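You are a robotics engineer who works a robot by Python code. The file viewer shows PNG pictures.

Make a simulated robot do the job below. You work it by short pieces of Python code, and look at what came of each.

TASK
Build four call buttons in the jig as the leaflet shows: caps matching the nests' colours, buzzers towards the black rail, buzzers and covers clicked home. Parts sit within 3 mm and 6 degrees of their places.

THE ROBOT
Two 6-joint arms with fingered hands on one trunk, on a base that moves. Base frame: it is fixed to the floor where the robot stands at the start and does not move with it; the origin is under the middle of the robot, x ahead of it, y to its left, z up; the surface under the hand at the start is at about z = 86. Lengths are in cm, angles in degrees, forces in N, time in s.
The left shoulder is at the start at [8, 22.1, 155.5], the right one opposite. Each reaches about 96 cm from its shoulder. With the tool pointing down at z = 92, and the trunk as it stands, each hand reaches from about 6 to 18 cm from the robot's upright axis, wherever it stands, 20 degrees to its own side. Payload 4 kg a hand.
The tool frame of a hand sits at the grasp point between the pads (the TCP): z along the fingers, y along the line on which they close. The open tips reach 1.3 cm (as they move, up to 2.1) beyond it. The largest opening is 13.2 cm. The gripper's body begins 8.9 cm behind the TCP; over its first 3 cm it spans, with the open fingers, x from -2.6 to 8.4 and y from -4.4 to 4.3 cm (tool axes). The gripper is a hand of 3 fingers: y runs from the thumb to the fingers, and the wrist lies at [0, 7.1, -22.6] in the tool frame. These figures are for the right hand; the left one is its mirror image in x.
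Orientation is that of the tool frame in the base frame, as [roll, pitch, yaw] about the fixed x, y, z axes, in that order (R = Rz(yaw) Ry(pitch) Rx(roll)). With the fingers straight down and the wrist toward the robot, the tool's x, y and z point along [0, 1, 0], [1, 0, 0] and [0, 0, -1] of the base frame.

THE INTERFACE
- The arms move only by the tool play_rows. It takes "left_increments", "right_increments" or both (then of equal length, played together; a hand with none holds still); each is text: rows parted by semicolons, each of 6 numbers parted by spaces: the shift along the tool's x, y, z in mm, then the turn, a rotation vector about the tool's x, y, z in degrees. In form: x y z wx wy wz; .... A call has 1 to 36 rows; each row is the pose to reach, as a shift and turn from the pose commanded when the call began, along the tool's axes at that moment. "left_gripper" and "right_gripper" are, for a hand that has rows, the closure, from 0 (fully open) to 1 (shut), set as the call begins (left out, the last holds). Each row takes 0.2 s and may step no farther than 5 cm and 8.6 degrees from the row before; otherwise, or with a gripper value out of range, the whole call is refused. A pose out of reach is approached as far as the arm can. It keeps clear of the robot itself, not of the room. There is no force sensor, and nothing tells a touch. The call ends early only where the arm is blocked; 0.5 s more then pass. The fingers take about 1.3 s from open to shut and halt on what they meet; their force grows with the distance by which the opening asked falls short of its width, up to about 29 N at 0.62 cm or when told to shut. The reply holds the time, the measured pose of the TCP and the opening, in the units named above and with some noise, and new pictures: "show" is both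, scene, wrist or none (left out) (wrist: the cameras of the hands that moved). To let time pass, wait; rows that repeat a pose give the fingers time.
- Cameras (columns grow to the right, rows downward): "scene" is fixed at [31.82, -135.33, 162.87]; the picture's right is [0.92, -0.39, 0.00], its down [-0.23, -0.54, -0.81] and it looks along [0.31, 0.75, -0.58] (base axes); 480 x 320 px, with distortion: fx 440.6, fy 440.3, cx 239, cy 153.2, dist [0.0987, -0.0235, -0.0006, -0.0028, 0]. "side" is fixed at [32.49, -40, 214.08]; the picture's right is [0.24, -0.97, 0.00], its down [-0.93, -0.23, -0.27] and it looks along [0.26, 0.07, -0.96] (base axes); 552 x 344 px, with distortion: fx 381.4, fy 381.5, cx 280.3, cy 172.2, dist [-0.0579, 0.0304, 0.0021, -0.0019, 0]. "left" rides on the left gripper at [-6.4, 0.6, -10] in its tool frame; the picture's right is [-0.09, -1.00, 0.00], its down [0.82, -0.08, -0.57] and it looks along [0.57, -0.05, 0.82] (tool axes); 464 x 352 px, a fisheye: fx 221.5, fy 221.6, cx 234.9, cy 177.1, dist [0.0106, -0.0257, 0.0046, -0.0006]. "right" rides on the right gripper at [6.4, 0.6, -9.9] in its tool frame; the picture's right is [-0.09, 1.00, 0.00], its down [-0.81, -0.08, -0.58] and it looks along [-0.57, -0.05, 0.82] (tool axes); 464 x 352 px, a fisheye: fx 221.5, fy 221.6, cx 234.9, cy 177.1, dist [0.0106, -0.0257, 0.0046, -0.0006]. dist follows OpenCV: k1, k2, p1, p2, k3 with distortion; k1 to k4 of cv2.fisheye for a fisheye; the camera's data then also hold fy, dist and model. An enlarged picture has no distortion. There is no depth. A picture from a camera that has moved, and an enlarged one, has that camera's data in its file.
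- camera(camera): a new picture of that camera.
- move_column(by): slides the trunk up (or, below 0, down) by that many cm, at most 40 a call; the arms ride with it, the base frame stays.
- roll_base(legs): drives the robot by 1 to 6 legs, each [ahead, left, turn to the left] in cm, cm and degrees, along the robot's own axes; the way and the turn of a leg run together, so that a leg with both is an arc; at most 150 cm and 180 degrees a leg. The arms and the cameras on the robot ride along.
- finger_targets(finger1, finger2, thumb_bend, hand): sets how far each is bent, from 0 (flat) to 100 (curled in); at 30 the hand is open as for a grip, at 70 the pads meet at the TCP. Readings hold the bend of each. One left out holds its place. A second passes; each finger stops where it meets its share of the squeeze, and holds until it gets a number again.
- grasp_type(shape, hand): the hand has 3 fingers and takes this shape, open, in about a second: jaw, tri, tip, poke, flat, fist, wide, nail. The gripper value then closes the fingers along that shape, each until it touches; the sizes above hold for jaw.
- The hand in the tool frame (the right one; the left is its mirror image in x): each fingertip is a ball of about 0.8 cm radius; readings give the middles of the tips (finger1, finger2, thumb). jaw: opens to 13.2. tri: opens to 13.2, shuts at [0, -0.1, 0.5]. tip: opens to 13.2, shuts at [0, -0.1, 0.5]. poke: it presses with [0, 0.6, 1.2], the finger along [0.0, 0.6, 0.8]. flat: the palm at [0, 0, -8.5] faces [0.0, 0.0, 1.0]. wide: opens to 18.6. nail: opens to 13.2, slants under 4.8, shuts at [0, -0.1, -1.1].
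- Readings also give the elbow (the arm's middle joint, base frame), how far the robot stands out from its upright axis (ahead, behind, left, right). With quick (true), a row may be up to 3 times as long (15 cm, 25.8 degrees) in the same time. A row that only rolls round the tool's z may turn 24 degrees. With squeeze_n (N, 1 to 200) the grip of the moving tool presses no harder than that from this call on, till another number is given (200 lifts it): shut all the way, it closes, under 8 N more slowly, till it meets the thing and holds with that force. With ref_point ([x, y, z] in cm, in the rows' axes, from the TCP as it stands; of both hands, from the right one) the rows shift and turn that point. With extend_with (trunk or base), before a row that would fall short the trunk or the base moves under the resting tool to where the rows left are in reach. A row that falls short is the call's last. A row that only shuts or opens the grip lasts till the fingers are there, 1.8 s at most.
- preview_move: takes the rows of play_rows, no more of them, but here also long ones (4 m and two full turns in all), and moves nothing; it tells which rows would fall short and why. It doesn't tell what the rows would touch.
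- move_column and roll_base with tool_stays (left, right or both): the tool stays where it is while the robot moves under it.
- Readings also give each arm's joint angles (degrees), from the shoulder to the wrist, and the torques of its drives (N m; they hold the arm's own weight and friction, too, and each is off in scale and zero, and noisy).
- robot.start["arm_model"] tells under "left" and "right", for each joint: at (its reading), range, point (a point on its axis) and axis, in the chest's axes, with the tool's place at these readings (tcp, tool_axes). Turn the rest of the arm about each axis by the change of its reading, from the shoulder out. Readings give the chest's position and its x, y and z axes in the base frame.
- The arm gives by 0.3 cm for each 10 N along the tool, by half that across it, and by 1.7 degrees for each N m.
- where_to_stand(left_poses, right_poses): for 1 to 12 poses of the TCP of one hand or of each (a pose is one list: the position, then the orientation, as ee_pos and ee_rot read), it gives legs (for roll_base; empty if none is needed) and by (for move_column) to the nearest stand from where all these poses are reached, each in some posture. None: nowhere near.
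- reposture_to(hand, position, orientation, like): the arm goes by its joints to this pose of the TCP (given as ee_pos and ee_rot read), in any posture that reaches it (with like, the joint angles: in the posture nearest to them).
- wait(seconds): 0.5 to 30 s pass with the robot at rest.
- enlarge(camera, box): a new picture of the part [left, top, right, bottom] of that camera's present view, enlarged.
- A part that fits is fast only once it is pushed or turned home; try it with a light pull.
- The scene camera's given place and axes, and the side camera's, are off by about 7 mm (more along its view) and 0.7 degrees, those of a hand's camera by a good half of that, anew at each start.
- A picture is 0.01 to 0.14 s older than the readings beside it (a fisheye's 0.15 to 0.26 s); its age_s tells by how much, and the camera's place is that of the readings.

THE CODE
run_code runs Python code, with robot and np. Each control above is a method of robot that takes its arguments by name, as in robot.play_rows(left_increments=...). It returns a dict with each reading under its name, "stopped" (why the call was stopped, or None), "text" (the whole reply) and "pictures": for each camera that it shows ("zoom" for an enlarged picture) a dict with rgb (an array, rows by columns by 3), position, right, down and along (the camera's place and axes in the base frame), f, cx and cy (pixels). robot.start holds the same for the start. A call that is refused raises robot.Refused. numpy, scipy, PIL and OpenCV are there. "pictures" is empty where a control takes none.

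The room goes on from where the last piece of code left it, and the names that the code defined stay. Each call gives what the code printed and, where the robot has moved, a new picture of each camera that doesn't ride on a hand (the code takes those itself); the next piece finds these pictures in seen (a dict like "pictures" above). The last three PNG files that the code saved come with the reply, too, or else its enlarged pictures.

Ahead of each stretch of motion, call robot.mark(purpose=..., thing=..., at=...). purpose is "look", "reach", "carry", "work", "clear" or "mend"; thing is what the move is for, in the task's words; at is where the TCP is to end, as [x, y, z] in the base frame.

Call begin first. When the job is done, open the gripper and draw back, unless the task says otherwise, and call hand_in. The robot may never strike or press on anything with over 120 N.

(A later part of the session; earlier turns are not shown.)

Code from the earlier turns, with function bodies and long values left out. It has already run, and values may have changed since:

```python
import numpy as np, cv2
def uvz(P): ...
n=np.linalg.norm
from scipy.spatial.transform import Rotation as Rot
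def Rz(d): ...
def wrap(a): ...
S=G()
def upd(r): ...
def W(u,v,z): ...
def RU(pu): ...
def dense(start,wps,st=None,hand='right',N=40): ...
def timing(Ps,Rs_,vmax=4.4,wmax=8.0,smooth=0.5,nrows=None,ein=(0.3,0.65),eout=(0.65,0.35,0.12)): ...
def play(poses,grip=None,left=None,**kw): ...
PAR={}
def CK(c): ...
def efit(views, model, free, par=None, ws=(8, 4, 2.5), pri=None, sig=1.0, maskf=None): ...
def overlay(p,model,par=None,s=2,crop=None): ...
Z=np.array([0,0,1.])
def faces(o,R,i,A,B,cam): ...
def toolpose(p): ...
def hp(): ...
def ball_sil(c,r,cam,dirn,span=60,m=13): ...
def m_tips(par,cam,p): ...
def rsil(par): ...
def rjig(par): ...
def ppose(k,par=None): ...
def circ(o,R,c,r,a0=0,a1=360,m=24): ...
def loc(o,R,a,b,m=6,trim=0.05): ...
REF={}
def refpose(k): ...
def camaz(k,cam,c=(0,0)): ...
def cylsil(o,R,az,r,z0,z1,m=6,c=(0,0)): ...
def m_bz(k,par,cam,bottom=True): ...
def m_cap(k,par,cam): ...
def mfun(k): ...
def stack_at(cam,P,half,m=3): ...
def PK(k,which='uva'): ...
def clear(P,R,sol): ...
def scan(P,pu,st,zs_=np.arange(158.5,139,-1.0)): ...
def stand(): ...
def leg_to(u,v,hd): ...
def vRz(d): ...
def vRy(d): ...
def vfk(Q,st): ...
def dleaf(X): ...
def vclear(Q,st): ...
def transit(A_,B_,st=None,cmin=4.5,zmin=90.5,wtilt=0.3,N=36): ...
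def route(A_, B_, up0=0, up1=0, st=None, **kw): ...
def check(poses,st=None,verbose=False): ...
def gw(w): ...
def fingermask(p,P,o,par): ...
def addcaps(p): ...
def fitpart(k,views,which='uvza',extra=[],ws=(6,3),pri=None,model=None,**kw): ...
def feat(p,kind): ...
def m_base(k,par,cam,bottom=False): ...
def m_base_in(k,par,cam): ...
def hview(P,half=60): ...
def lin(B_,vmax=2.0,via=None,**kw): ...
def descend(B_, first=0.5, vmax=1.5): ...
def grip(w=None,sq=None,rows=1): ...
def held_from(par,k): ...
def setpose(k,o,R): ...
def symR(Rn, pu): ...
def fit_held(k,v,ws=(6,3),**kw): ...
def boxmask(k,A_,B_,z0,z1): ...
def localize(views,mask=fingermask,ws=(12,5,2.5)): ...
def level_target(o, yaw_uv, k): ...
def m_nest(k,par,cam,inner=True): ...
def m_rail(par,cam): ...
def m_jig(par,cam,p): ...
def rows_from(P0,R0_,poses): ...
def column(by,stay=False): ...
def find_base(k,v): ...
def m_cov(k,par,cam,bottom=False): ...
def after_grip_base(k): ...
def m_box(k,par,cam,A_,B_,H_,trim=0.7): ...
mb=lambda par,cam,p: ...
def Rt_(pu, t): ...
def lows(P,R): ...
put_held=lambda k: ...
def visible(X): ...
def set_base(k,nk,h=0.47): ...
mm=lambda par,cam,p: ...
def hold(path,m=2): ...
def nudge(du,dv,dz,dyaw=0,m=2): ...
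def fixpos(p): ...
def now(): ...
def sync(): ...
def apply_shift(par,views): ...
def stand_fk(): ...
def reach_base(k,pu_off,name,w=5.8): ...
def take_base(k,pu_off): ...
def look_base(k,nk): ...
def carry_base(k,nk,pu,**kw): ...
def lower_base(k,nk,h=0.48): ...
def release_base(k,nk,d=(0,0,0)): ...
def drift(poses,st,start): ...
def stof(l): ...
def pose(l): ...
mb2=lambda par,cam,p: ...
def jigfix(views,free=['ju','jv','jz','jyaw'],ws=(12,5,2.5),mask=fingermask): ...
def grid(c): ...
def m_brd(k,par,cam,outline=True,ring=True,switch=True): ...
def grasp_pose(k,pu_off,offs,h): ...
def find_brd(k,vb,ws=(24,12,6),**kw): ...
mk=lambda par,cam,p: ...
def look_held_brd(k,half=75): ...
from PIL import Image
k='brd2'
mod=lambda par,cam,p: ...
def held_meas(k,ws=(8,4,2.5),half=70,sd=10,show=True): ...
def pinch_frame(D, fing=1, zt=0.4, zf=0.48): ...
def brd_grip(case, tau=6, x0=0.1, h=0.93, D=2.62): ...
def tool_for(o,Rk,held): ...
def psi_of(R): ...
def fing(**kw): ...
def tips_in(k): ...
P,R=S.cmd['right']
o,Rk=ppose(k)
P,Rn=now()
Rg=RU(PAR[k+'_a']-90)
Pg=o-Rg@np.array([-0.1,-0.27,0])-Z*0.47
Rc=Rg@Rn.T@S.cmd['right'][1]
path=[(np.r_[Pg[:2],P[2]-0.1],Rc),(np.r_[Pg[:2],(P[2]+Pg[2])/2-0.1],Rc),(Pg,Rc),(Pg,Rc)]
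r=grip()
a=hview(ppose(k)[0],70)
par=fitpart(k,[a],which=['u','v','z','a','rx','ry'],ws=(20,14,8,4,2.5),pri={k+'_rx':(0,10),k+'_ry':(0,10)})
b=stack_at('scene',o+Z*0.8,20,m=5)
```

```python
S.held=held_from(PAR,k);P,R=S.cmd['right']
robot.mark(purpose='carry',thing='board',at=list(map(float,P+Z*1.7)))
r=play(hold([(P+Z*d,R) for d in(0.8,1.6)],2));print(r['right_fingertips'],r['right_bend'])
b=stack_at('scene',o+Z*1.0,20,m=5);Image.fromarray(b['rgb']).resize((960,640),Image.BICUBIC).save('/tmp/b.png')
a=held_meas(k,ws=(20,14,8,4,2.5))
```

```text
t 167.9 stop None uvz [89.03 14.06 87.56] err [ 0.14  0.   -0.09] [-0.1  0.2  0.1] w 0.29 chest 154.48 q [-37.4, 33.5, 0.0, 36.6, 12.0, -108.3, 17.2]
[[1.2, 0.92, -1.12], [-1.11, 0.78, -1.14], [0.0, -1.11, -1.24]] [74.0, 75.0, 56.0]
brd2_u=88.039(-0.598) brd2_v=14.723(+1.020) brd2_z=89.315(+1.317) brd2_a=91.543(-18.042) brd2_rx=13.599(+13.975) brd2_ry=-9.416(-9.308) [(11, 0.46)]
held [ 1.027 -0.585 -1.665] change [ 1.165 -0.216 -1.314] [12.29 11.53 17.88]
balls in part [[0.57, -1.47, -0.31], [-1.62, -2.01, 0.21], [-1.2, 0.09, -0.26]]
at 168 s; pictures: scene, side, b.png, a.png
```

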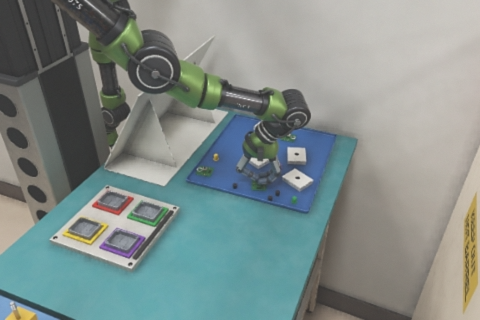

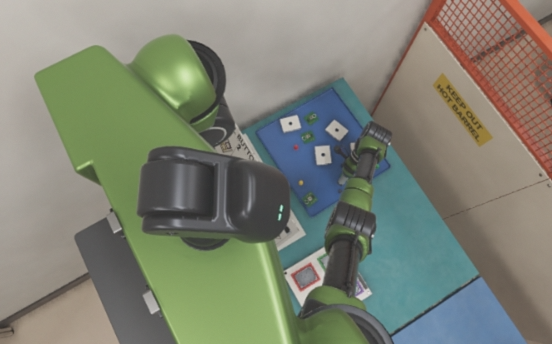

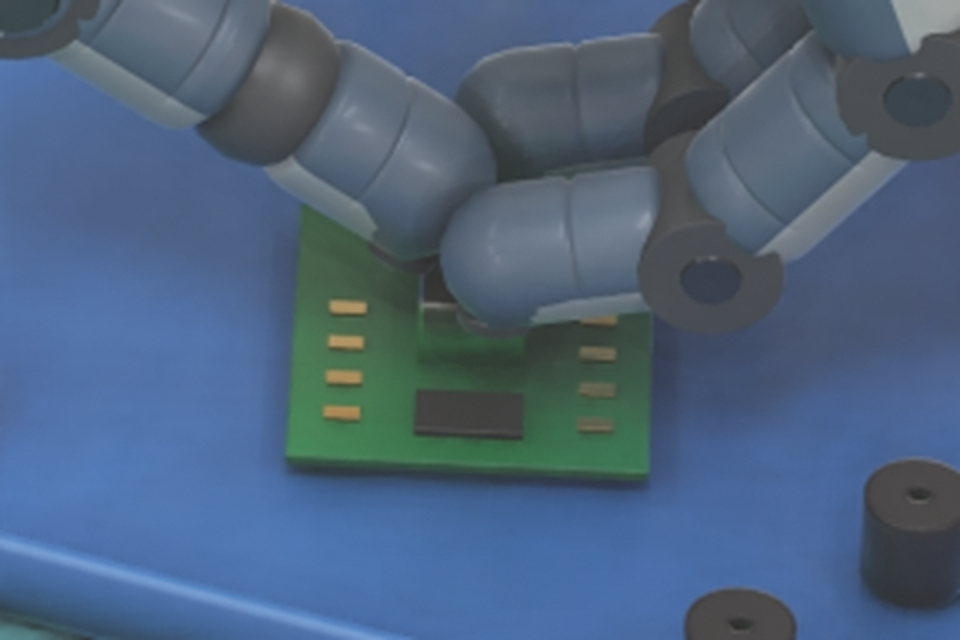

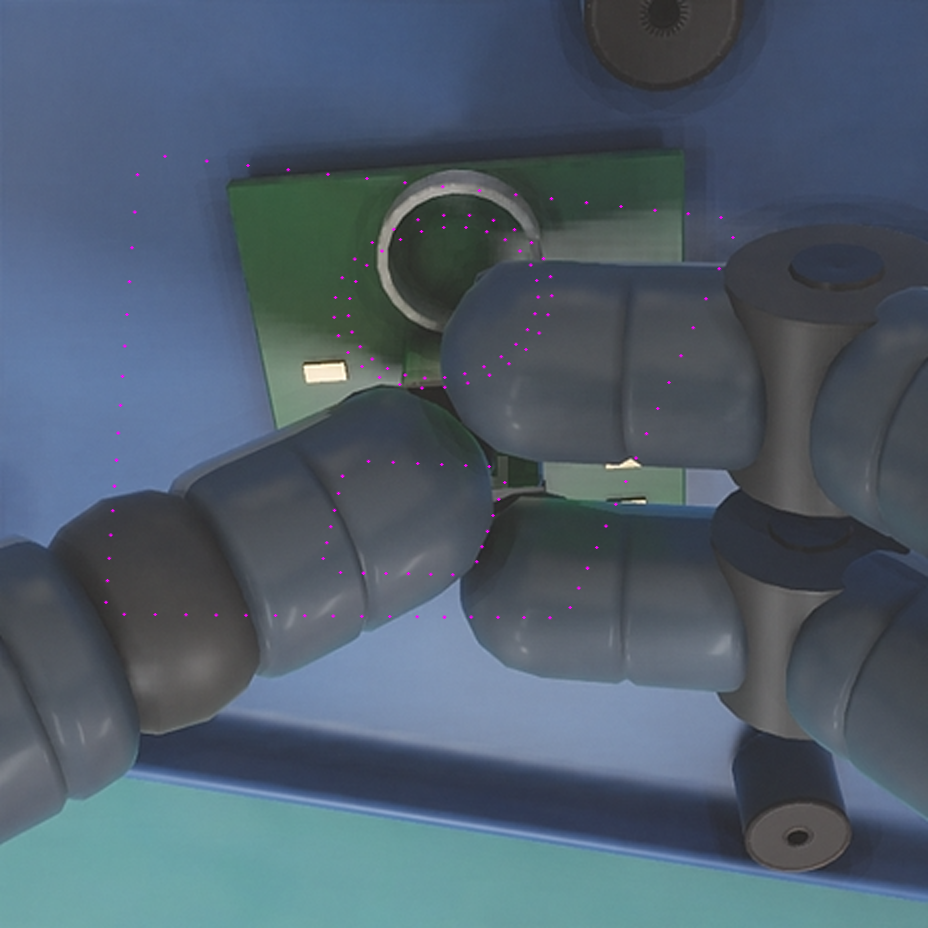

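```python
PAR.update({'brd2_u':88.9,'brd2_v':13.75,'brd2_z':86.6,'brd2_a':109.5,'brd2_rx':0,'brd2_ry':0})
a=hview(ppose(k)[0],75);par=fitpart(k,[a],ws=(24,14,8,4,2.5));PAR.update(par)
pinch_frame.__defaults__=(1,-1.22,-1.12)
G=brd_grip('A',x0=0.0,h=0.96);B=tool_for(*ppose(k),G);print(uvz(B[0]),psi_of(B[1]))
for t in [(1.2,1.55,-1.1),(-1.2,1.55,-1.1),(0,-1.55,-1.27),(-1.2,0.5,-1.19)]: print((G[1].T@(np.array(t)-G[0])).round(2))
P,R=S.cmd['right'];Rc=B[1]@hp()[1].T@R;Bu=(B[0]+Z*1.3,Rc)
robot.mark(purpose='mend',thing='board',at=list(map(float,B[0])))
path=[(P+Z*0.15,R)]+timing(*dense((P+Z*0.15,R),[Bu]),vmax=1.5,ein=(0.5,),eout=(0.6,0.25))
print(uvz(P),uvz(Bu[0]));check(path+[B])
r=play(hold(path,1),grip=gw(1.55),squeeze_n=8);print(r['right_fingertips'],r['right_bend'],r['right_joint torques'])
a=hview(ppose(k)[0],70);par=fitpart(k,[a],ws=(20,14,8,4,2.5));PAR.update(par);print(tips_in(k))
Image.fromarray(overlay(a,mod,PAR,2)).save('/tmp/a.png')
```

```text
brd2_u=88.880(-0.020) brd2_v=13.700(-0.050) brd2_z=86.642(+0.042) brd2_a=109.320(-0.180) [(49, 0.08)]
[88.87910366 13.00676317 86.48466842] -7.6463665236980205
[-0.18 -1.65  0.97]
[-2.3  -0.56  1.15]
[0.18 1.66 0.98]
[-1.82  0.38  1.16]
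[88.93574433 13.95831306 87.64737534] [88.87910366 13.00676317 87.78466842]
8 rows; leaflet 7.6 wall 25.1 self 18.2 jmargin 6.0 J4min 38 low 83.9 tilt 6 dq 7
t 170.2 stop None uvz [89.   13.01 87.66] err [ 0.09 -0.08 -0.12] [ 0.2 -0.1  0.2] w 1.54 chest 154.48 q [-36.2, 25.9, 0.0, 50.4, 22.0, -104.4, 45.6]
[[1.17, 1.57, -1.13], [-1.29, 1.44, -1.07], [-0.04, -1.62, -1.16]] [71.0, 71.0, 51.0] [0.71, 15.37, -0.44, 5.8, 0.28, -0.27, 0.06]
brd2_u=89.116(+0.236) brd2_v=13.714(+0.014) brd2_z=86.647(+0.005) brd2_a=107.894(-1.426) [(106, 0.15)]
[[-0.11, -1.43, 2.3], [-2.27, -0.25, 2.41], [0.17, 1.97, 2.16]]
at 170 s; pictures: scene, side, a.png
```

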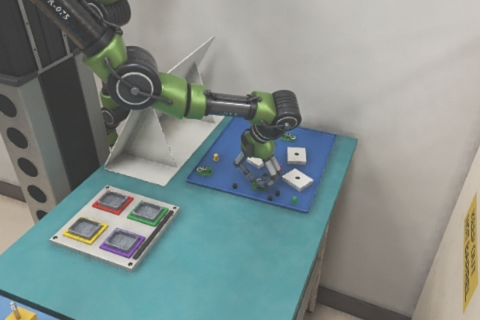

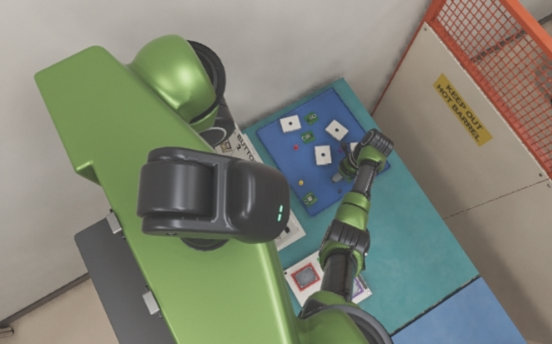

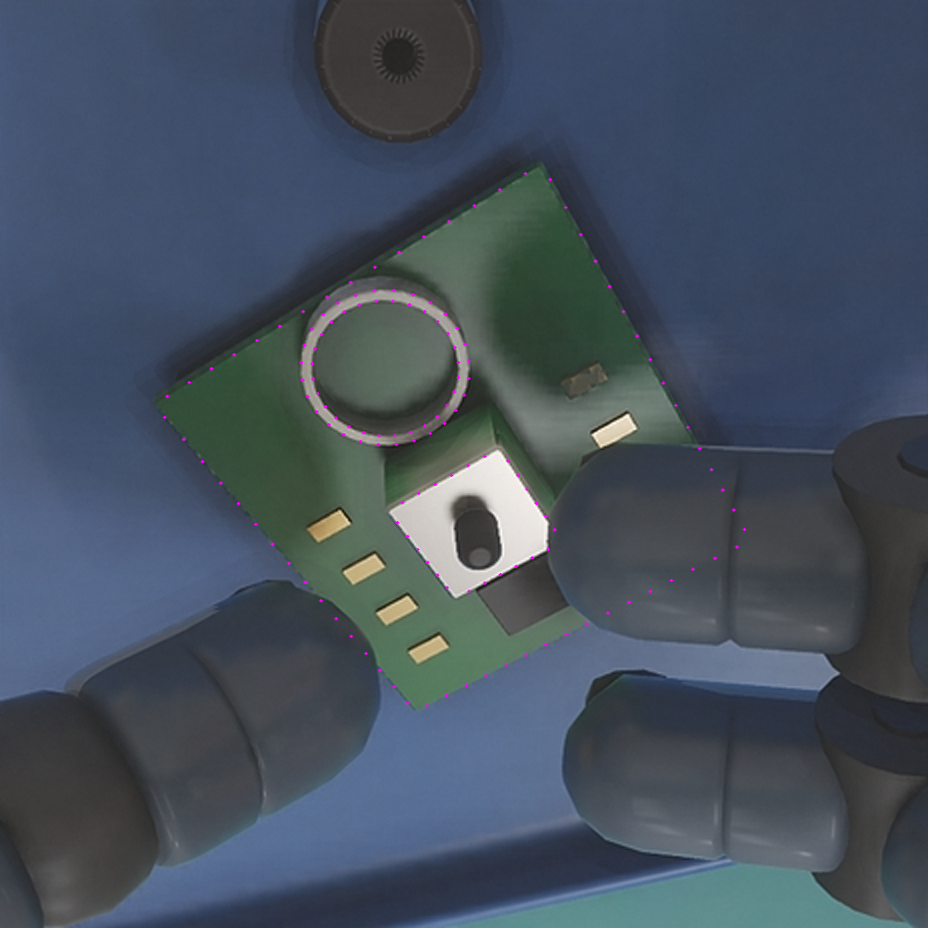

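```python
def down_to(B,extra=0.0,fs=(0.3,0.7,1.0),m=2):
    P,R=S.cmd['right'];Rc=B[1]@hp()[1].T@R;Pg=B[0]-Z*extra
    path=[(np.r_[P[:2]+(Pg-P)[:2]*min(1,f*2.2),P[2]+(Pg[2]-P[2])*f],Rc) for f in fs]
    return play(hold(path,m))
B=tool_for(*ppose(k),G)
r=down_to(B,0.18);print(r['right_fingertips'],r['right_joint torques'])
a=hview(ppose(k)[0],60);par=fitpart(k,[a],ws=(14,8,4,2.5));PAR.update(par);print(tips_in(k))
Image.fromarray(overlay(a,mod,PAR,2)).save('/tmp/a.png')
b=stack_at('scene',ppose(k)[0]+Z*0.8,16,m=5);Image.fromarray(b['rgb']).resize((960,640),Image.BICUBIC).save('/tmp/b.png')
```

```text
t 171.7 stop None uvz [89.15 13.19 86.54] err [0.15 0.08 0.23] [0.1 0.2 0.3] w 1.59 chest 154.57 q [-36.1, 27.7, 0.0, 45.4, 22.1, -101.0, 45.9]
[[1.17, 1.57, -1.13], [-1.29, 1.44, -1.07], [0.04, -1.57, -1.34]] [0.8, 13.12, -0.34, 4.61, -0.13, 0.09, 0.04]
brd2_u=89.256(+0.141) brd2_v=13.753(+0.039) brd2_z=86.342(-0.306) brd2_a=109.520(+1.626) [(89, 0.15)]
[[-0.24, -1.51, 1.13], [-2.33, -0.21, 1.25], [0.29, 1.79, 1.17]]
at 172 s; pictures: scene, side, a.png, b.png
```

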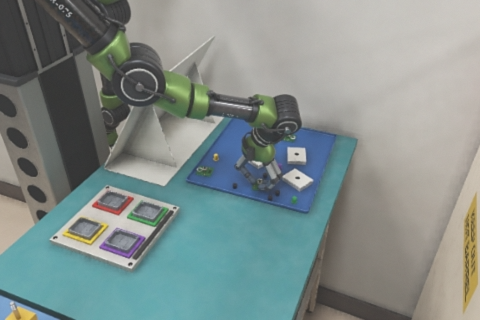

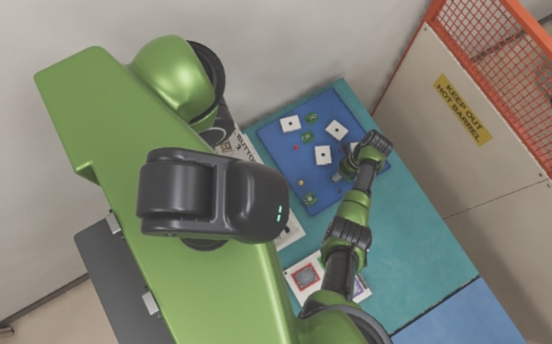

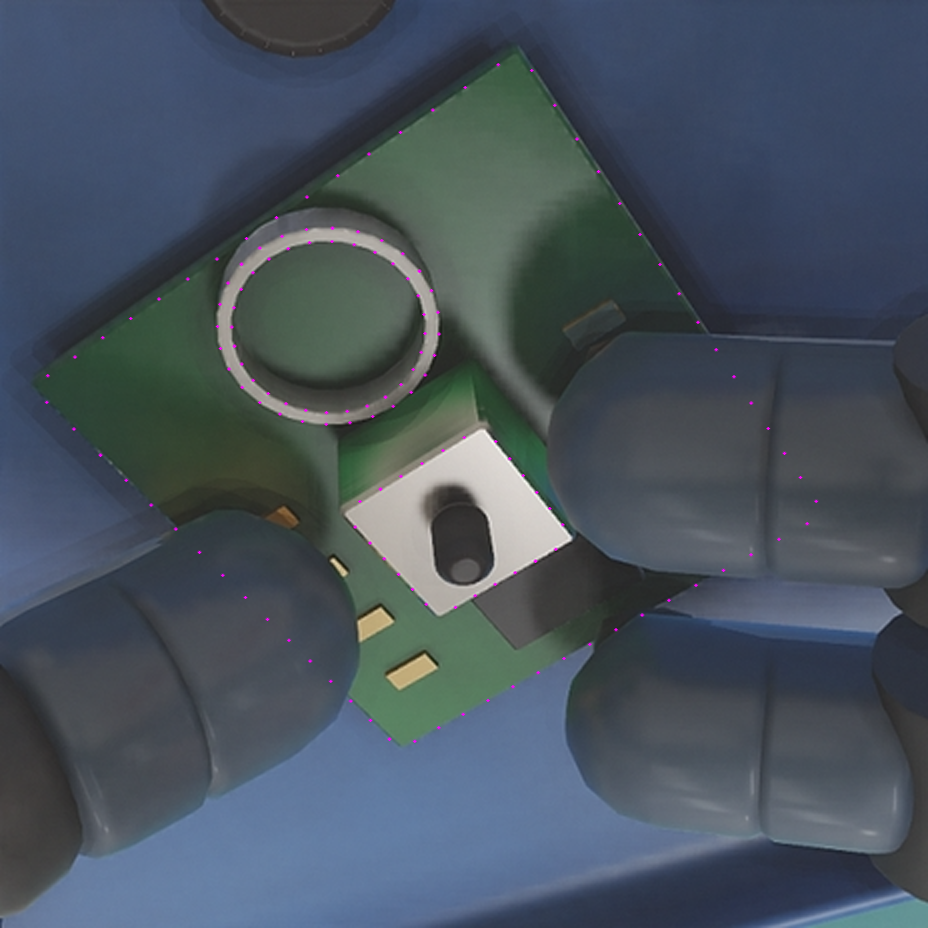

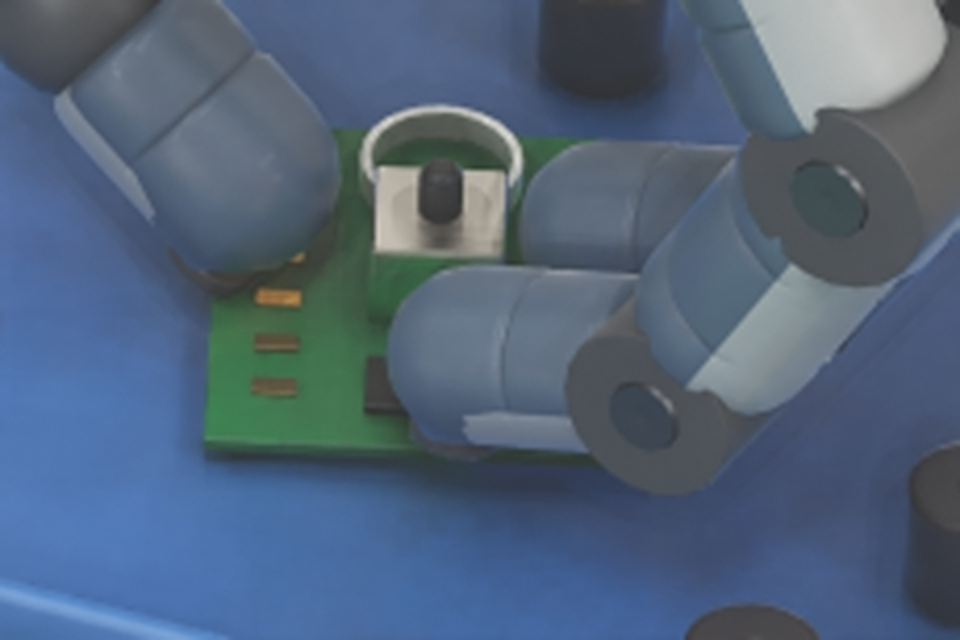

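```python
P,R=S.cmd['right'];ex,ey=ppose(k)[1][:,0],ppose(k)[1][:,1]
r=play([(P+Z*0.17,R)]*5,grip=1.0);print(r['right_fingertips'],r['right_bend'],r['right_joint torques'])
a=hview(ppose(k)[0],60);par=fitpart(k,[a],which=['u','v','z','a','rx','ry'],ws=(20,14,8,4,2.5),pri={k+'_rx':(0,10),k+'_ry':(0,10)});PAR.update(par);print(tips_in(k))
Image.fromarray(overlay(a,mod,PAR,2)).save('/tmp/a.png')
b=stack_at('scene',ppose(k)[0]+Z*0.8,16,m=5);Image.fromarray(b['rgb']).resize((960,640),Image.BICUBIC).save('/tmp/b.png')
```

```text
t 173.2 stop None uvz [89.25 13.11 86.4 ] err [ 0.16 -0.05 -0.08] [-0.1  0.2  0.2] w 0.41 chest 154.57 q [-36.1, 27.6, 0.0, 45.6, 22.0, -101.0, 46.0]
[[1.17, 1.44, -1.09], [-1.25, 0.56, -1.3], [0.01, -0.9, -1.32]] [72.0, 76.0, 57.0] [0.15, 14.32, -0.59, 5.61, 0.16, -0.37, 0.04]
brd2_u=89.330(+0.074) brd2_v=13.760(+0.007) brd2_z=86.610(+0.269) brd2_a=109.669(+0.149) brd2_rx=-1.063(-1.063) brd2_ry=-0.538(-0.538) [(82, 0.2)]
[[-0.16, -1.34, 0.96], [-1.81, 0.61, 1.34], [-0.02, 1.28, 1.13]]
at 173 s; pictures: scene, side, a.png, b.png
```

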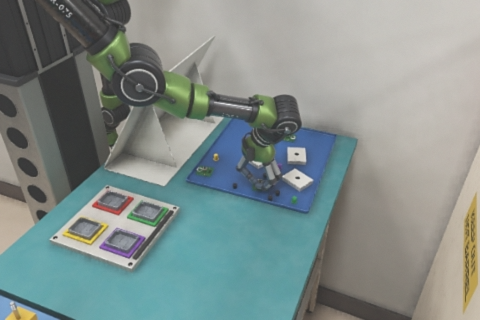

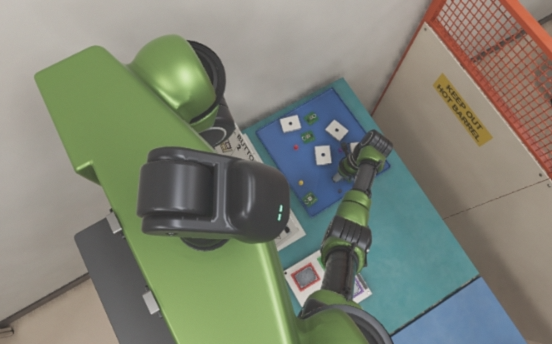

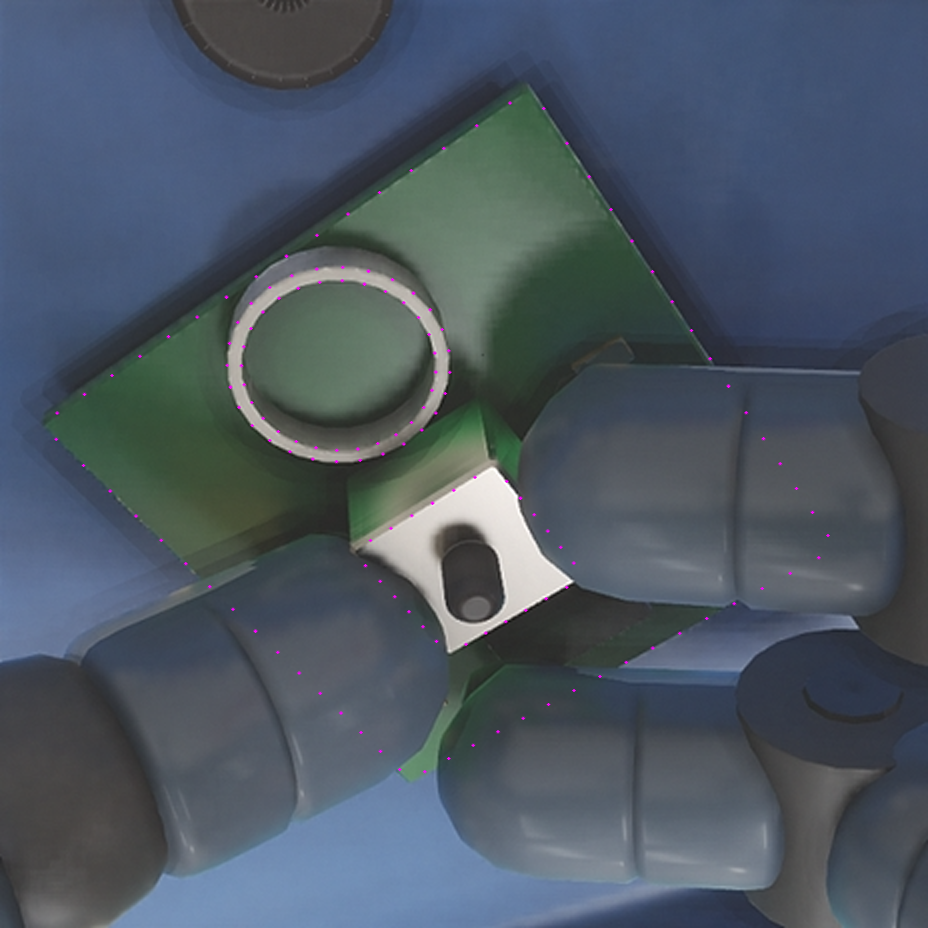

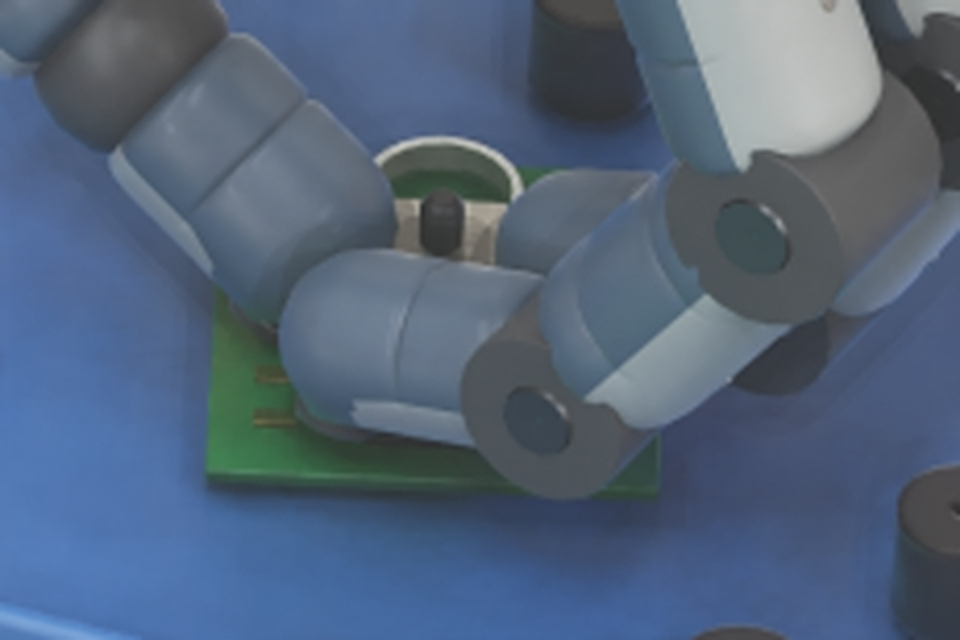

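```python
S.held=held_from(PAR,k);P,R=S.cmd['right']
robot.mark(purpose='carry',thing='board',at=list(map(float,P+Z*1.7)))
r=play(hold([(P+Z*d,R) for d in(0.3,0.9,1.5)],2));print(r['right_fingertips'],r['right_bend'])
a=held_meas(k,ws=(20,14,8,4,2.5),half=62)
r=upd(robot.wait(seconds=1.0))
a=held_meas(k,ws=(6,4,2.5),half=62)
b=stack_at('scene',ppose(k)[0]+Z*0.5,20,m=5);Image.fromarray(b['rgb']).resize((960,640),Image.BICUBIC).save('/tmp/b.png')
```

```text
t 174.3 stop None uvz [89.2  13.11 87.97] err [ 0.13 -0.01 -0.01] [0.1 0.3 0.2] w 0.34 chest 154.56 q [-36.1, 26.2, 0.0, 50.5, 22.3, -104.3, 47.3]
[[1.21, 1.32, -0.93], [-1.25, 0.56, -1.3], [-0.01, -0.98, -1.42]] [72.0, 76.0, 58.0]
brd2_u=89.270(-0.060) brd2_v=13.689(-0.071) brd2_z=88.049(-0.061) brd2_a=111.000(+1.340) brd2_rx=4.375(+5.317) brd2_ry=0.494(+1.165) [(71, 0.18)]
held [ 0.679  0.069 -0.119] change [-0.075 -0.053  0.063] [ 3.91 -3.51 -1.99]
balls in part [[-0.09, -1.25, 0.97], [-1.78, 0.7, 1.3], [0.07, 1.39, 1.16]]
brd2_u=89.264(-0.006) brd2_v=13.674(-0.015) brd2_z=88.031(-0.018) brd2_a=110.999(-0.034) brd2_rx=4.517(+0.166) brd2_ry=0.849(+0.342) [(70, 0.16)]
held [ 0.665  0.064 -0.1  ] change [-0.014 -0.005  0.019] [-0.03 -0.38 -0.03]
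balls in part [[-0.08, -1.26, 0.99], [-1.78, 0.69, 1.31], [0.07, 1.38, 1.17]]
at 175 s; pictures: scene, side, a.png, b.png
```

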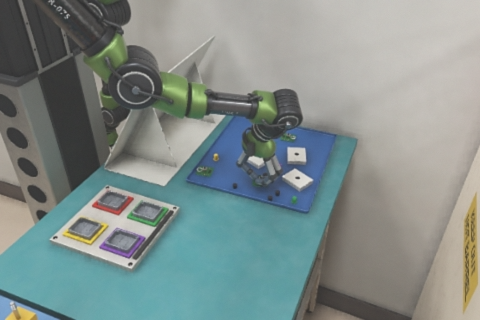

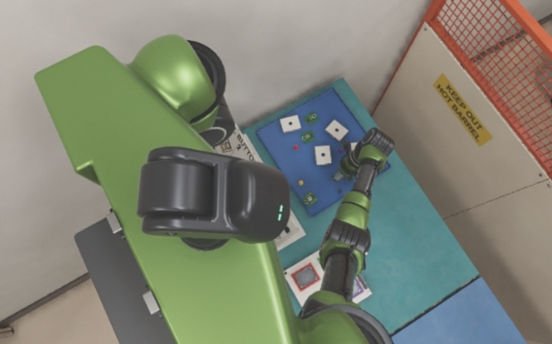

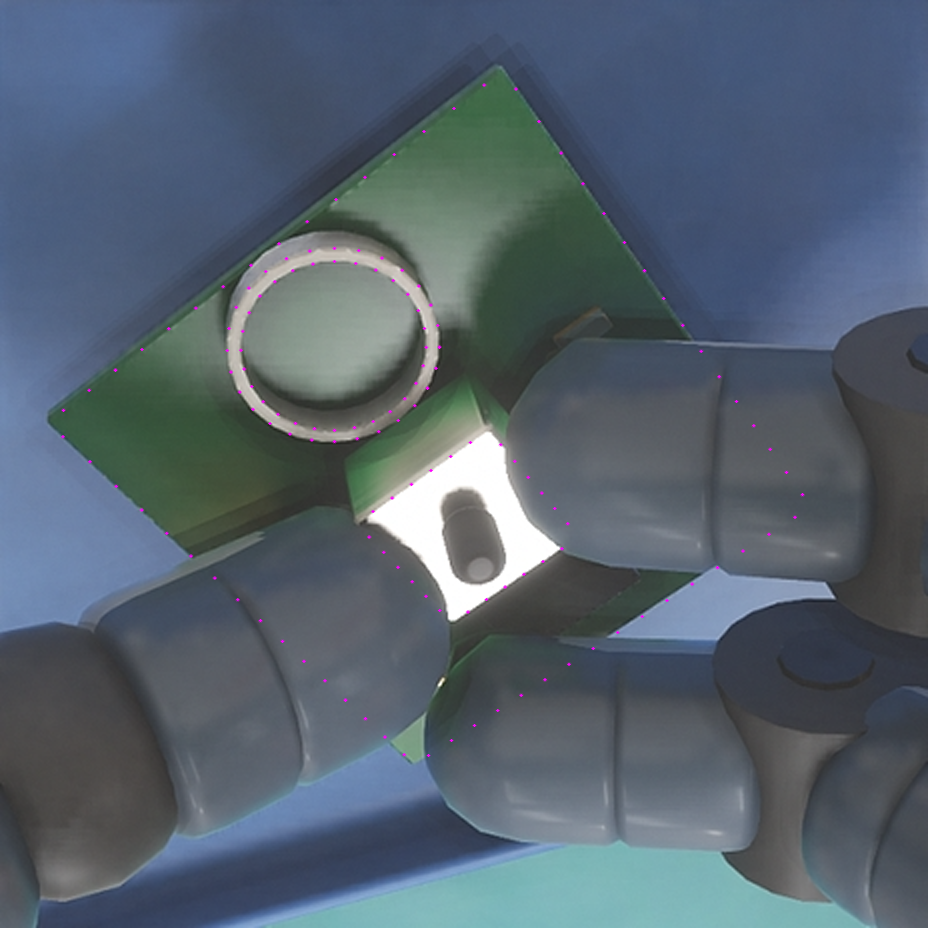

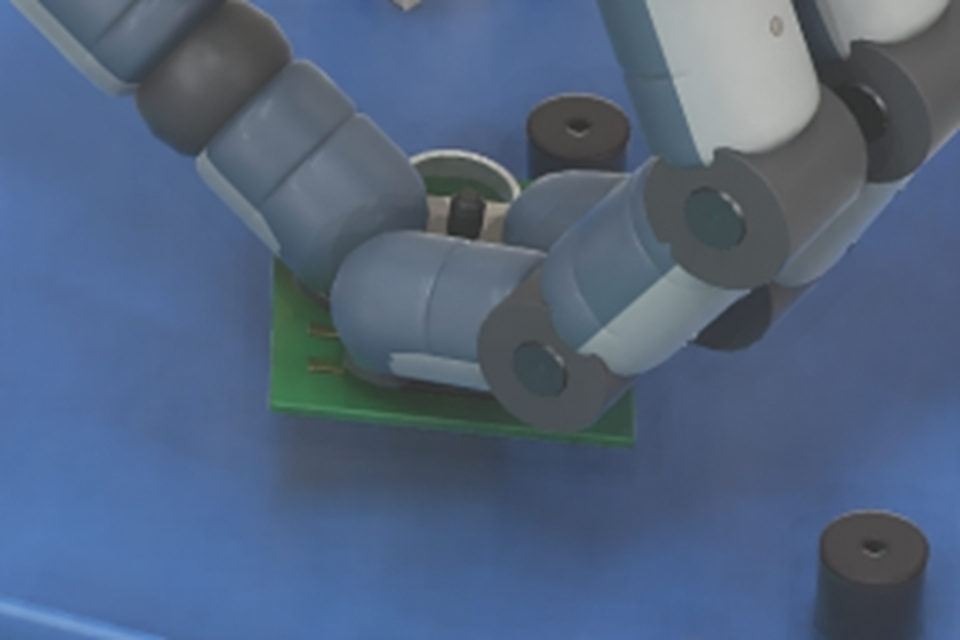

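```python
S.st=(*S.st[:3],154.56)
print([kk for kk in PAR if kk.startswith('bas') and kk.endswith('_u')],[ (kk,round(PAR[kk],2)) for kk in PAR if kk.startswith('base4')])
def cmd_for(o,Rk):
    P,R=tool_for(o,Rk,S.held);return P,R@hp()[1].T@S.cmd['right'][1]
ob,Rb=ppose('base4');ob=np.r_[ob[:2],87.39]
Rb=Rz(wrap(2*PAR['base4_a'])/2-45.7)
B=cmd_for(ob+Z*2.2,Rb);print(uvz(B[0]),psi_of(B[1]))
P,R=S.cmd['right']
path=timing(*dense((P,R),[(P+Z*1.5+(B[0]-P)*0.04,R),B]),vmax=3.2,wmax=7.5)
Q=check(path,verbose=True)
```

```text
['base1_u', 'base2_u', 'base3_u', 'base4_u'] [('base4_u', np.float64(68.54)), ('base4_v', np.float64(-7.93)), ('base4_z', np.float64(87.39)), ('base4_a', np.float64(0.13)), ('base4_rx', np.float64(0.0)), ('base4_ry', np.float64(0.0))]
[67.99387207 -7.54506145 89.49997479] -120.5586793581145
0 [88.6 12.6 88.6] [ -36.   24.   55.   23. -106.   49.] c7.4 w25.7 s17.8 low86.1 tilt6
1 [87.5 11.5 89.4] [ -35.   20.   63.   24. -108.   53.] c7.2 w26.9 s17.1 low86.9 tilt7
2 [86.2 10.2 89.5] [ -34.   16.   69.   27. -107.   60.] c7.1 w28.4 s16.4 low87.0 tilt7
3 [84.9  8.9 89.5] [ -34.   12.   74.   29. -105.   66.] c7.3 w30.0 s15.7 low87.0 tilt7
4 [83.6  7.7 89.5] [ -33.    8.   79.   30. -103.   72.] c7.5 w31.7 s15.0 low87.0 tilt7
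5 [82.3  6.4 89.5] [ -32.    4.   84.   32. -101.   78.] c7.8 w33.5 s14.4 low87.0 tilt8
6 [81.   5.2 89.5] [-31.   1.  88.  32. -98.  83.] c8.3 w35.4 s13.8 low87.0 tilt8
7 [79.7  3.9 89.5] [-30.  -3.  92.  33. -94.  89.] c9.1 w37.4 s12.7 low86.9 tilt8
8 [78.4  2.6 89.5] [-29.  -6.  96.  33. -91.  94.] c9.7 w39.4 s11.5 low86.9 tilt8
9 [77.2  1.4 89.5] [-28. -10.  99.  33. -87.  99.] c10.0 w40.7 s10.5 low86.9 tilt8
10 [75.9  0.1 89.5] [-27. -14. 102.  32. -84. 104.] c9.9 w41.9 s9.7 low86.9 tilt8
11 [74.6 -1.1 89.5] [-27. -17. 105.  31. -80. 109.] c9.8 w43.1 s9.2 low86.9 tilt9
12 [73.3 -2.4 89.5] [-26. -20. 108.  30. -76. 114.] c9.2 w44.3 s8.8 low86.9 tilt9
13 [72.  -3.6 89.5] [-25. -24. 110.  29. -72. 119.] c8.6 w45.7 s8.7 low86.8 tilt9
14 [70.7 -4.9 89.5] [-24. -27. 112.  27. -67. 124.] c8.4 w47.1 s8.9 low86.8 tilt9
15 [69.4 -6.1 89.5] [-23. -31. 114.  25. -63. 129.] c8.4 w48.5 s9.2 low86.8 tilt9
16 [68.6 -7.  89.5] [-23. -33. 115.  24. -60. 133.] c8.6 w49.4 s9.4 low86.8 tilt8
17 [68.1 -7.4 89.5] [-22. -34. 116.  23. -59. 135.] c8.7 w49.8 s9.3 low86.8 tilt8
18 [68.  -7.5 89.5] [-22. -34. 116.  23. -58. 135.] c8.7 w50.0 s9.3 low86.8 tilt8
19 rows; leaflet 7.1 wall 25.7 self 8.7 jmargin 6.9 J4min 55 low 86.1 tilt 9 dq 8
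at 175 s; pictures: none, as the robot has not moved
```

```python
robot.mark(purpose='carry',thing='board',at=list(map(float,B[0]-Z*1.1)))
r=play(hold(path,2));print(r['right_fingertips'],r['right_bend'])
a=held_meas(k,ws=(20,14,8,4,2.5),half=95)
b=stack_at('scene',ppose(k)[0],24,m=3);Image.fromarray(b['rgb']).resize((960,640),Image.BICUBIC).save('/tmp/b.png')
```

```text
t 180.6 stop None uvz [68.07 -7.52 89.58] err [ 0.07 -0.04  0.08] [-0.1 -0.   0.3] w 0.11 chest 154.6 q [-22.6, -33.9, 0.0, 115.9, 22.6, -58.5, 135.5]
[[1.21, 1.32, -0.93], [-1.19, 0.33, -1.24], [-0.01, -0.82, -1.26]] [72.0, 77.0, 59.0]
brd2_u=68.553(+0.008) brd2_v=-7.851(+0.074) brd2_z=89.354(-0.240) brd2_a=-1.695(-2.032) brd2_rx=8.877(+9.084) brd2_ry=-3.210(-2.947) [(67, 0.19)]
held [ 0.64  -0.038  0.128] change [-0.025 -0.102  0.228] [ 9.39 -2.19  1.5 ]
balls in part [[0.03, -1.12, 1.42], [-1.58, 0.94, 1.41], [-0.01, 1.34, 1.08]]
at 181 s; pictures: scene, side, a.png, b.png
```

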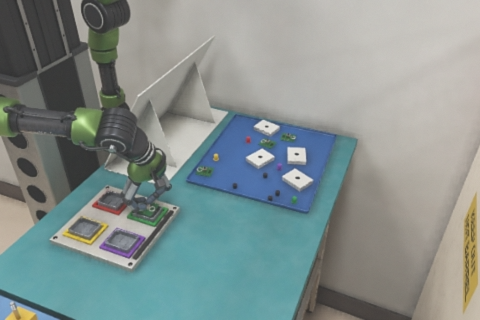

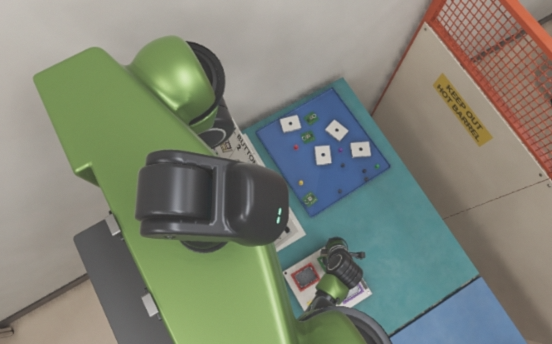

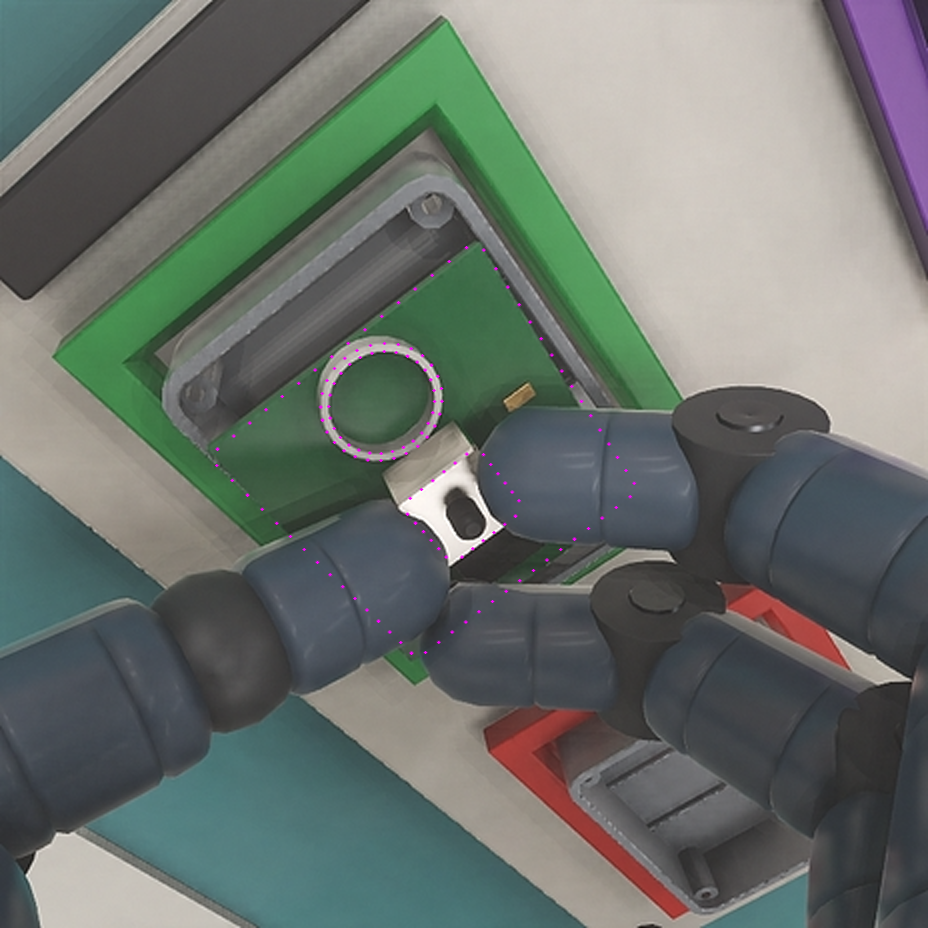

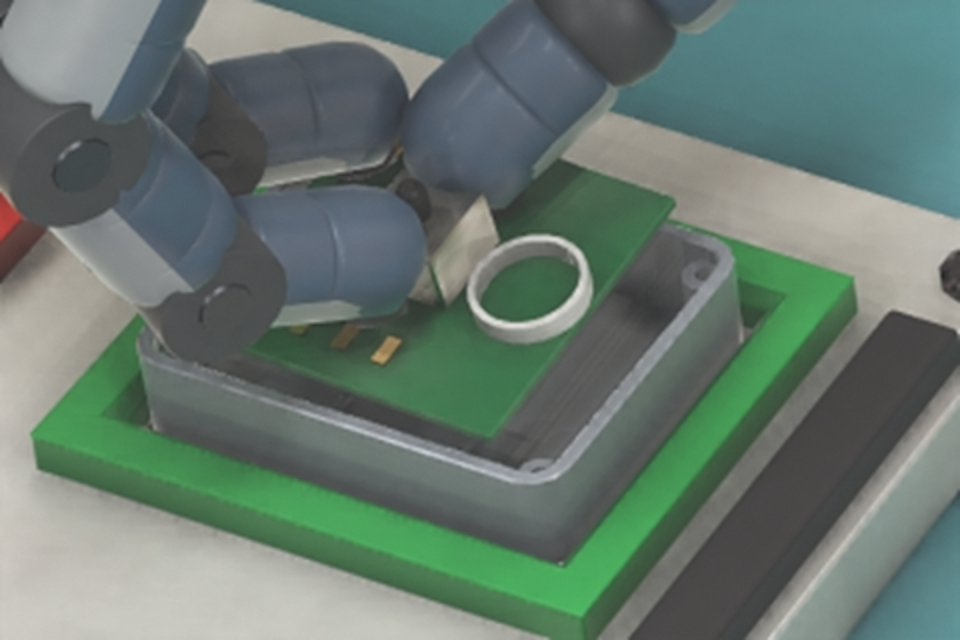

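```python
def fit_base_under(kb,k,a,which='uvza'):
    par=fitpart(kb,[a],which=which,ws=(14,8,4,2.5)) if k is None else None
    if k is None: return par
    REF[kb]=ppose(kb);f=PK(kb,list(which))
    par,sd_=efit([a],lambda par,cam,p:m_base(kb,par,cam),f,ws=(14,8,4,2.5),maskf=boxmask(k,2.3,2.1,-0.05,0.5));REF.pop(kb)
    print(' '.join(f'{x}={par[x]:.3f}({par[x]-PAR[x]:+.3f})' for x in f),efit.info);return par
PAR['base4_a']=0.13
a2=hview(ppose(k)[0]-Z*0.6,110)
mk=boxmask(k,2.3,2.1,-0.05,0.5)
parj=jigfix([a2,robot.camera(camera='right')['pictures']['right']][:1],['ju','jv','jz','jyaw'],mask=mk)
parb=fit_base_under('base4',k,a2)
Image.fromarray(overlay(a2,lambda par,cam,p:m_base('base4',parb,cam)+m_jig(parj,cam,p)+m_brd(k,PAR,cam),PAR,2)).save('/tmp/a.png')
ob,Rb=ppose('base4',parb);o,Rk=ppose(k)
print('board in base',(Rb.T@(o-ob)).round(3),np.degrees(Rot.from_matrix(Rb.T@Rk).as_rotvec()).round(2))
for sx in(1,-1):
    for sy in(1,-1): print((Rb.T@(o+Rk@np.array([sx*2.18,sy*1.995,0])-ob)).round(2))
P,Rn=now()
print([(Rb.T@(P+Rn@np.array(t)-ob)).round(2) for t in S.r['right_fingertips']])
```

```text
jig shift {'ju': -0.011, 'jv': 0.104, 'jz': 0.006, 'jyaw': 0.006} [(83, 0.19)]
base4_u=68.611(+0.068) base4_v=-7.833(+0.095) base4_z=87.827(+0.436) base4_a=0.190(+0.060) [(36, 0.08)]
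board in base [-0.059 -0.018  1.527] [ 8.82 -3.36 -1.88]
[2.17 1.87 1.96]
[ 2.06 -2.07  1.34]
[-2.18  2.03  1.71]
[-2.29 -1.91  1.1 ]
[array([-0.15, -1.35,  2.76]), array([-1.69,  0.76,  2.97]), array([-0.1 ,  1.14,  2.8 ])]
at 181 s; pictures: a.png
```

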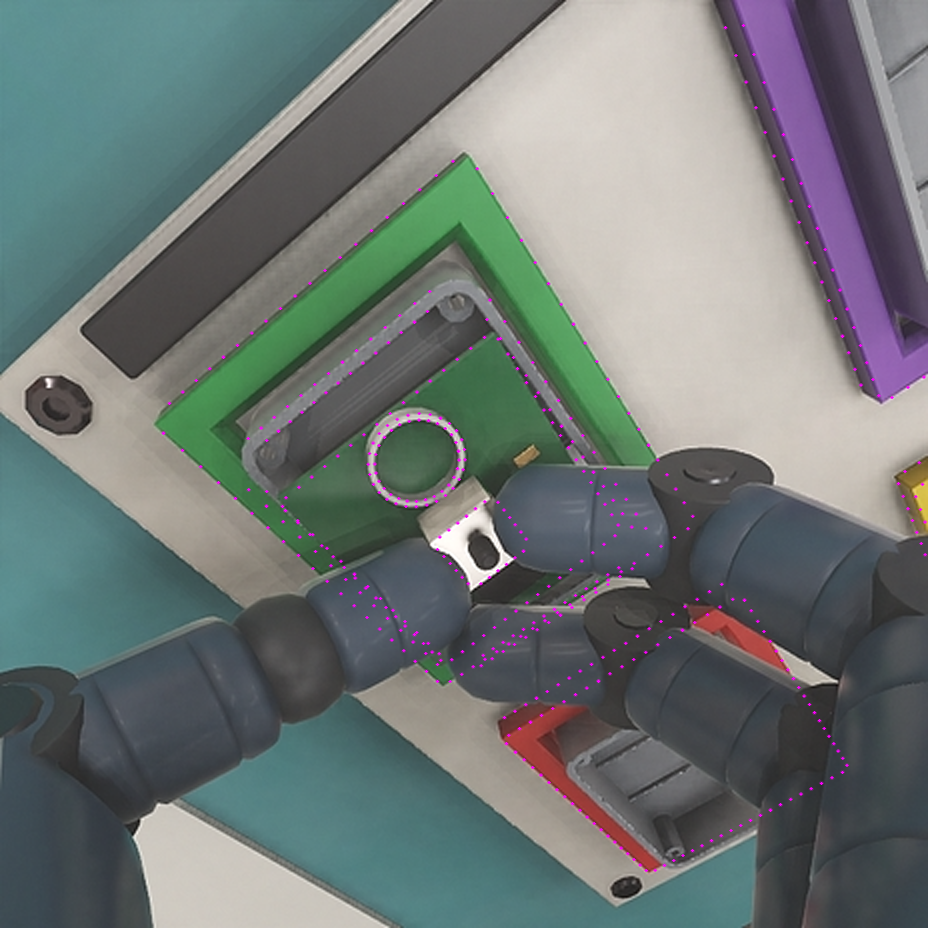

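```python
PAR['base4_z']=87.396
parb=fit_base_under('base4',k,a2,'uva')
a3=hview(ppose(k)[0]+W(1.5,0,-0.6),60)
parb2=fit_base_under('base4',k,a3,'uva');parb3=fit_base_under('base4',k,a3,'uvza')
Image.fromarray(overlay(a3,lambda par,cam,p:m_base('base4',parb2,cam)+m_brd(k,PAR,cam),PAR,2)).save('/tmp/a.png')
ob,Rb=ppose('base4',parb2)
print('board in base',(Rb.T@(o-ob)).round(3),np.degrees(Rot.from_matrix(Rb.T@Rk).as_rotvec()).round(2))
for sx in(1,-1):
    for sy in(1,-1): print((Rb.T@(o+Rk@np.array([sx*2.18,sy*1.995,0])-ob)).round(2))
print([(Rb.T@(P+Rn@np.array(t)-ob)).round(2) for t in S.r['right_fingertips']])
```

```text
base4_u=68.508(-0.035) base4_v=-7.828(+0.100) base4_a=0.221(+0.091) [(36, 0.1)]
base4_u=68.497(-0.046) base4_v=-7.828(+0.100) base4_a=0.201(+0.071) [(34, 0.34)]
base4_u=68.506(-0.038) base4_v=-7.830(+0.098) base4_z=87.426(+0.030) base4_a=0.226(+0.096) [(35, 0.32)]
board in base [ 0.056 -0.024  1.958] [ 8.82 -3.36 -1.89]
[2.29 1.87 2.39]
[ 2.17 -2.08  1.77]
[-2.06  2.03  2.14]
[-2.18 -1.91  1.53]
[array([-0.04, -1.35,  3.19]), array([-1.58,  0.75,  3.4 ]), array([0.02, 1.13, 3.23])]
at 181 s; pictures: a.png
```

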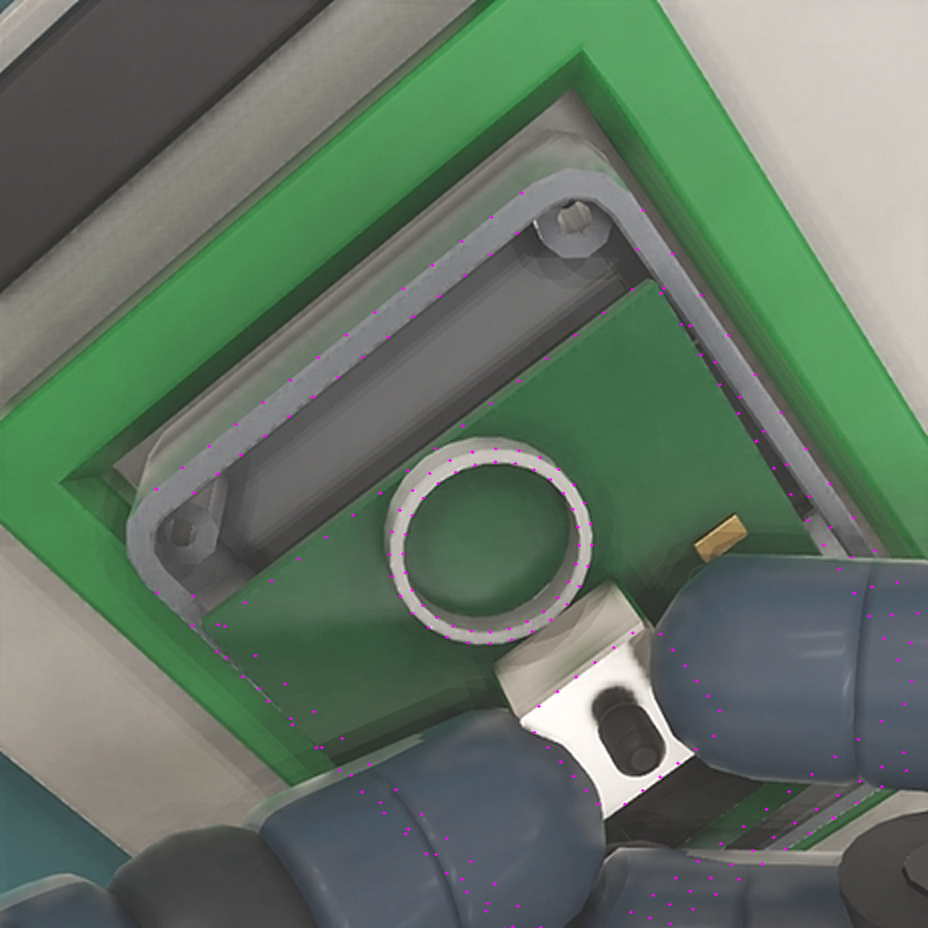

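```python
def seg_pts(t,sl,thumb,L=2.4):
    d=np.array([0,(-1 if thumb else 1)*np.sin(np.radians(sl)),-np.cos(np.radians(sl))]);return np.array(t)+np.linspace(0,L,25)[:,None]*d
def rim_dist(X,h=1.45):
    # distance of points (base frame) from the base's wall
    q=np.abs(X[:,:2]);out=np.maximum(q-[3.0,2.3],0);do=n(out,axis=1)
    di=np.maximum(0,np.minimum(2.81-q[:,0],2.115-q[:,1]))
    return np.hypot(np.where(do>0,do,di),np.maximum(0,X[:,2]-h))
def finger_clear(P,R,ob,Rb,tips,sls):
    return [round(float(rim_dist((P+seg_pts(t,s,i==2)@R.T-ob)@Rb).min()-0.8),2) for i,(t,s) in enumerate(zip(tips,sls))]
tips=S.r['right_fingertips'];topen=[(1.2,1.45,-1.1),(-1.2,1.45,-1.1),(0,-1.45,-1.3)]
for rx in (8.8,5,2,0):
  for z in (1.1,1.0,0.9):
    Pt,Rt=tool_for(ob+Z*z,Rb@Rx(rx),S.held)
    print(rx,z,'top edge',round(z+2*np.sin(np.radians(rx)),2),finger_clear(Pt,Rt,ob,Rb,tips,(73,78,58)),finger_clear(Pt,Rt,ob,Rb,topen,(73,73,46)))
```

```text
Traceback (most recent call last):
  File "code120", line 13, in <module>
    Pt,Rt=tool_for(ob+Z*z,Rb@Rx(rx),S.held)
                             ^^
NameError: name 'Rx' is not defined
at 181 s; pictures: none, as the robot has not moved
```

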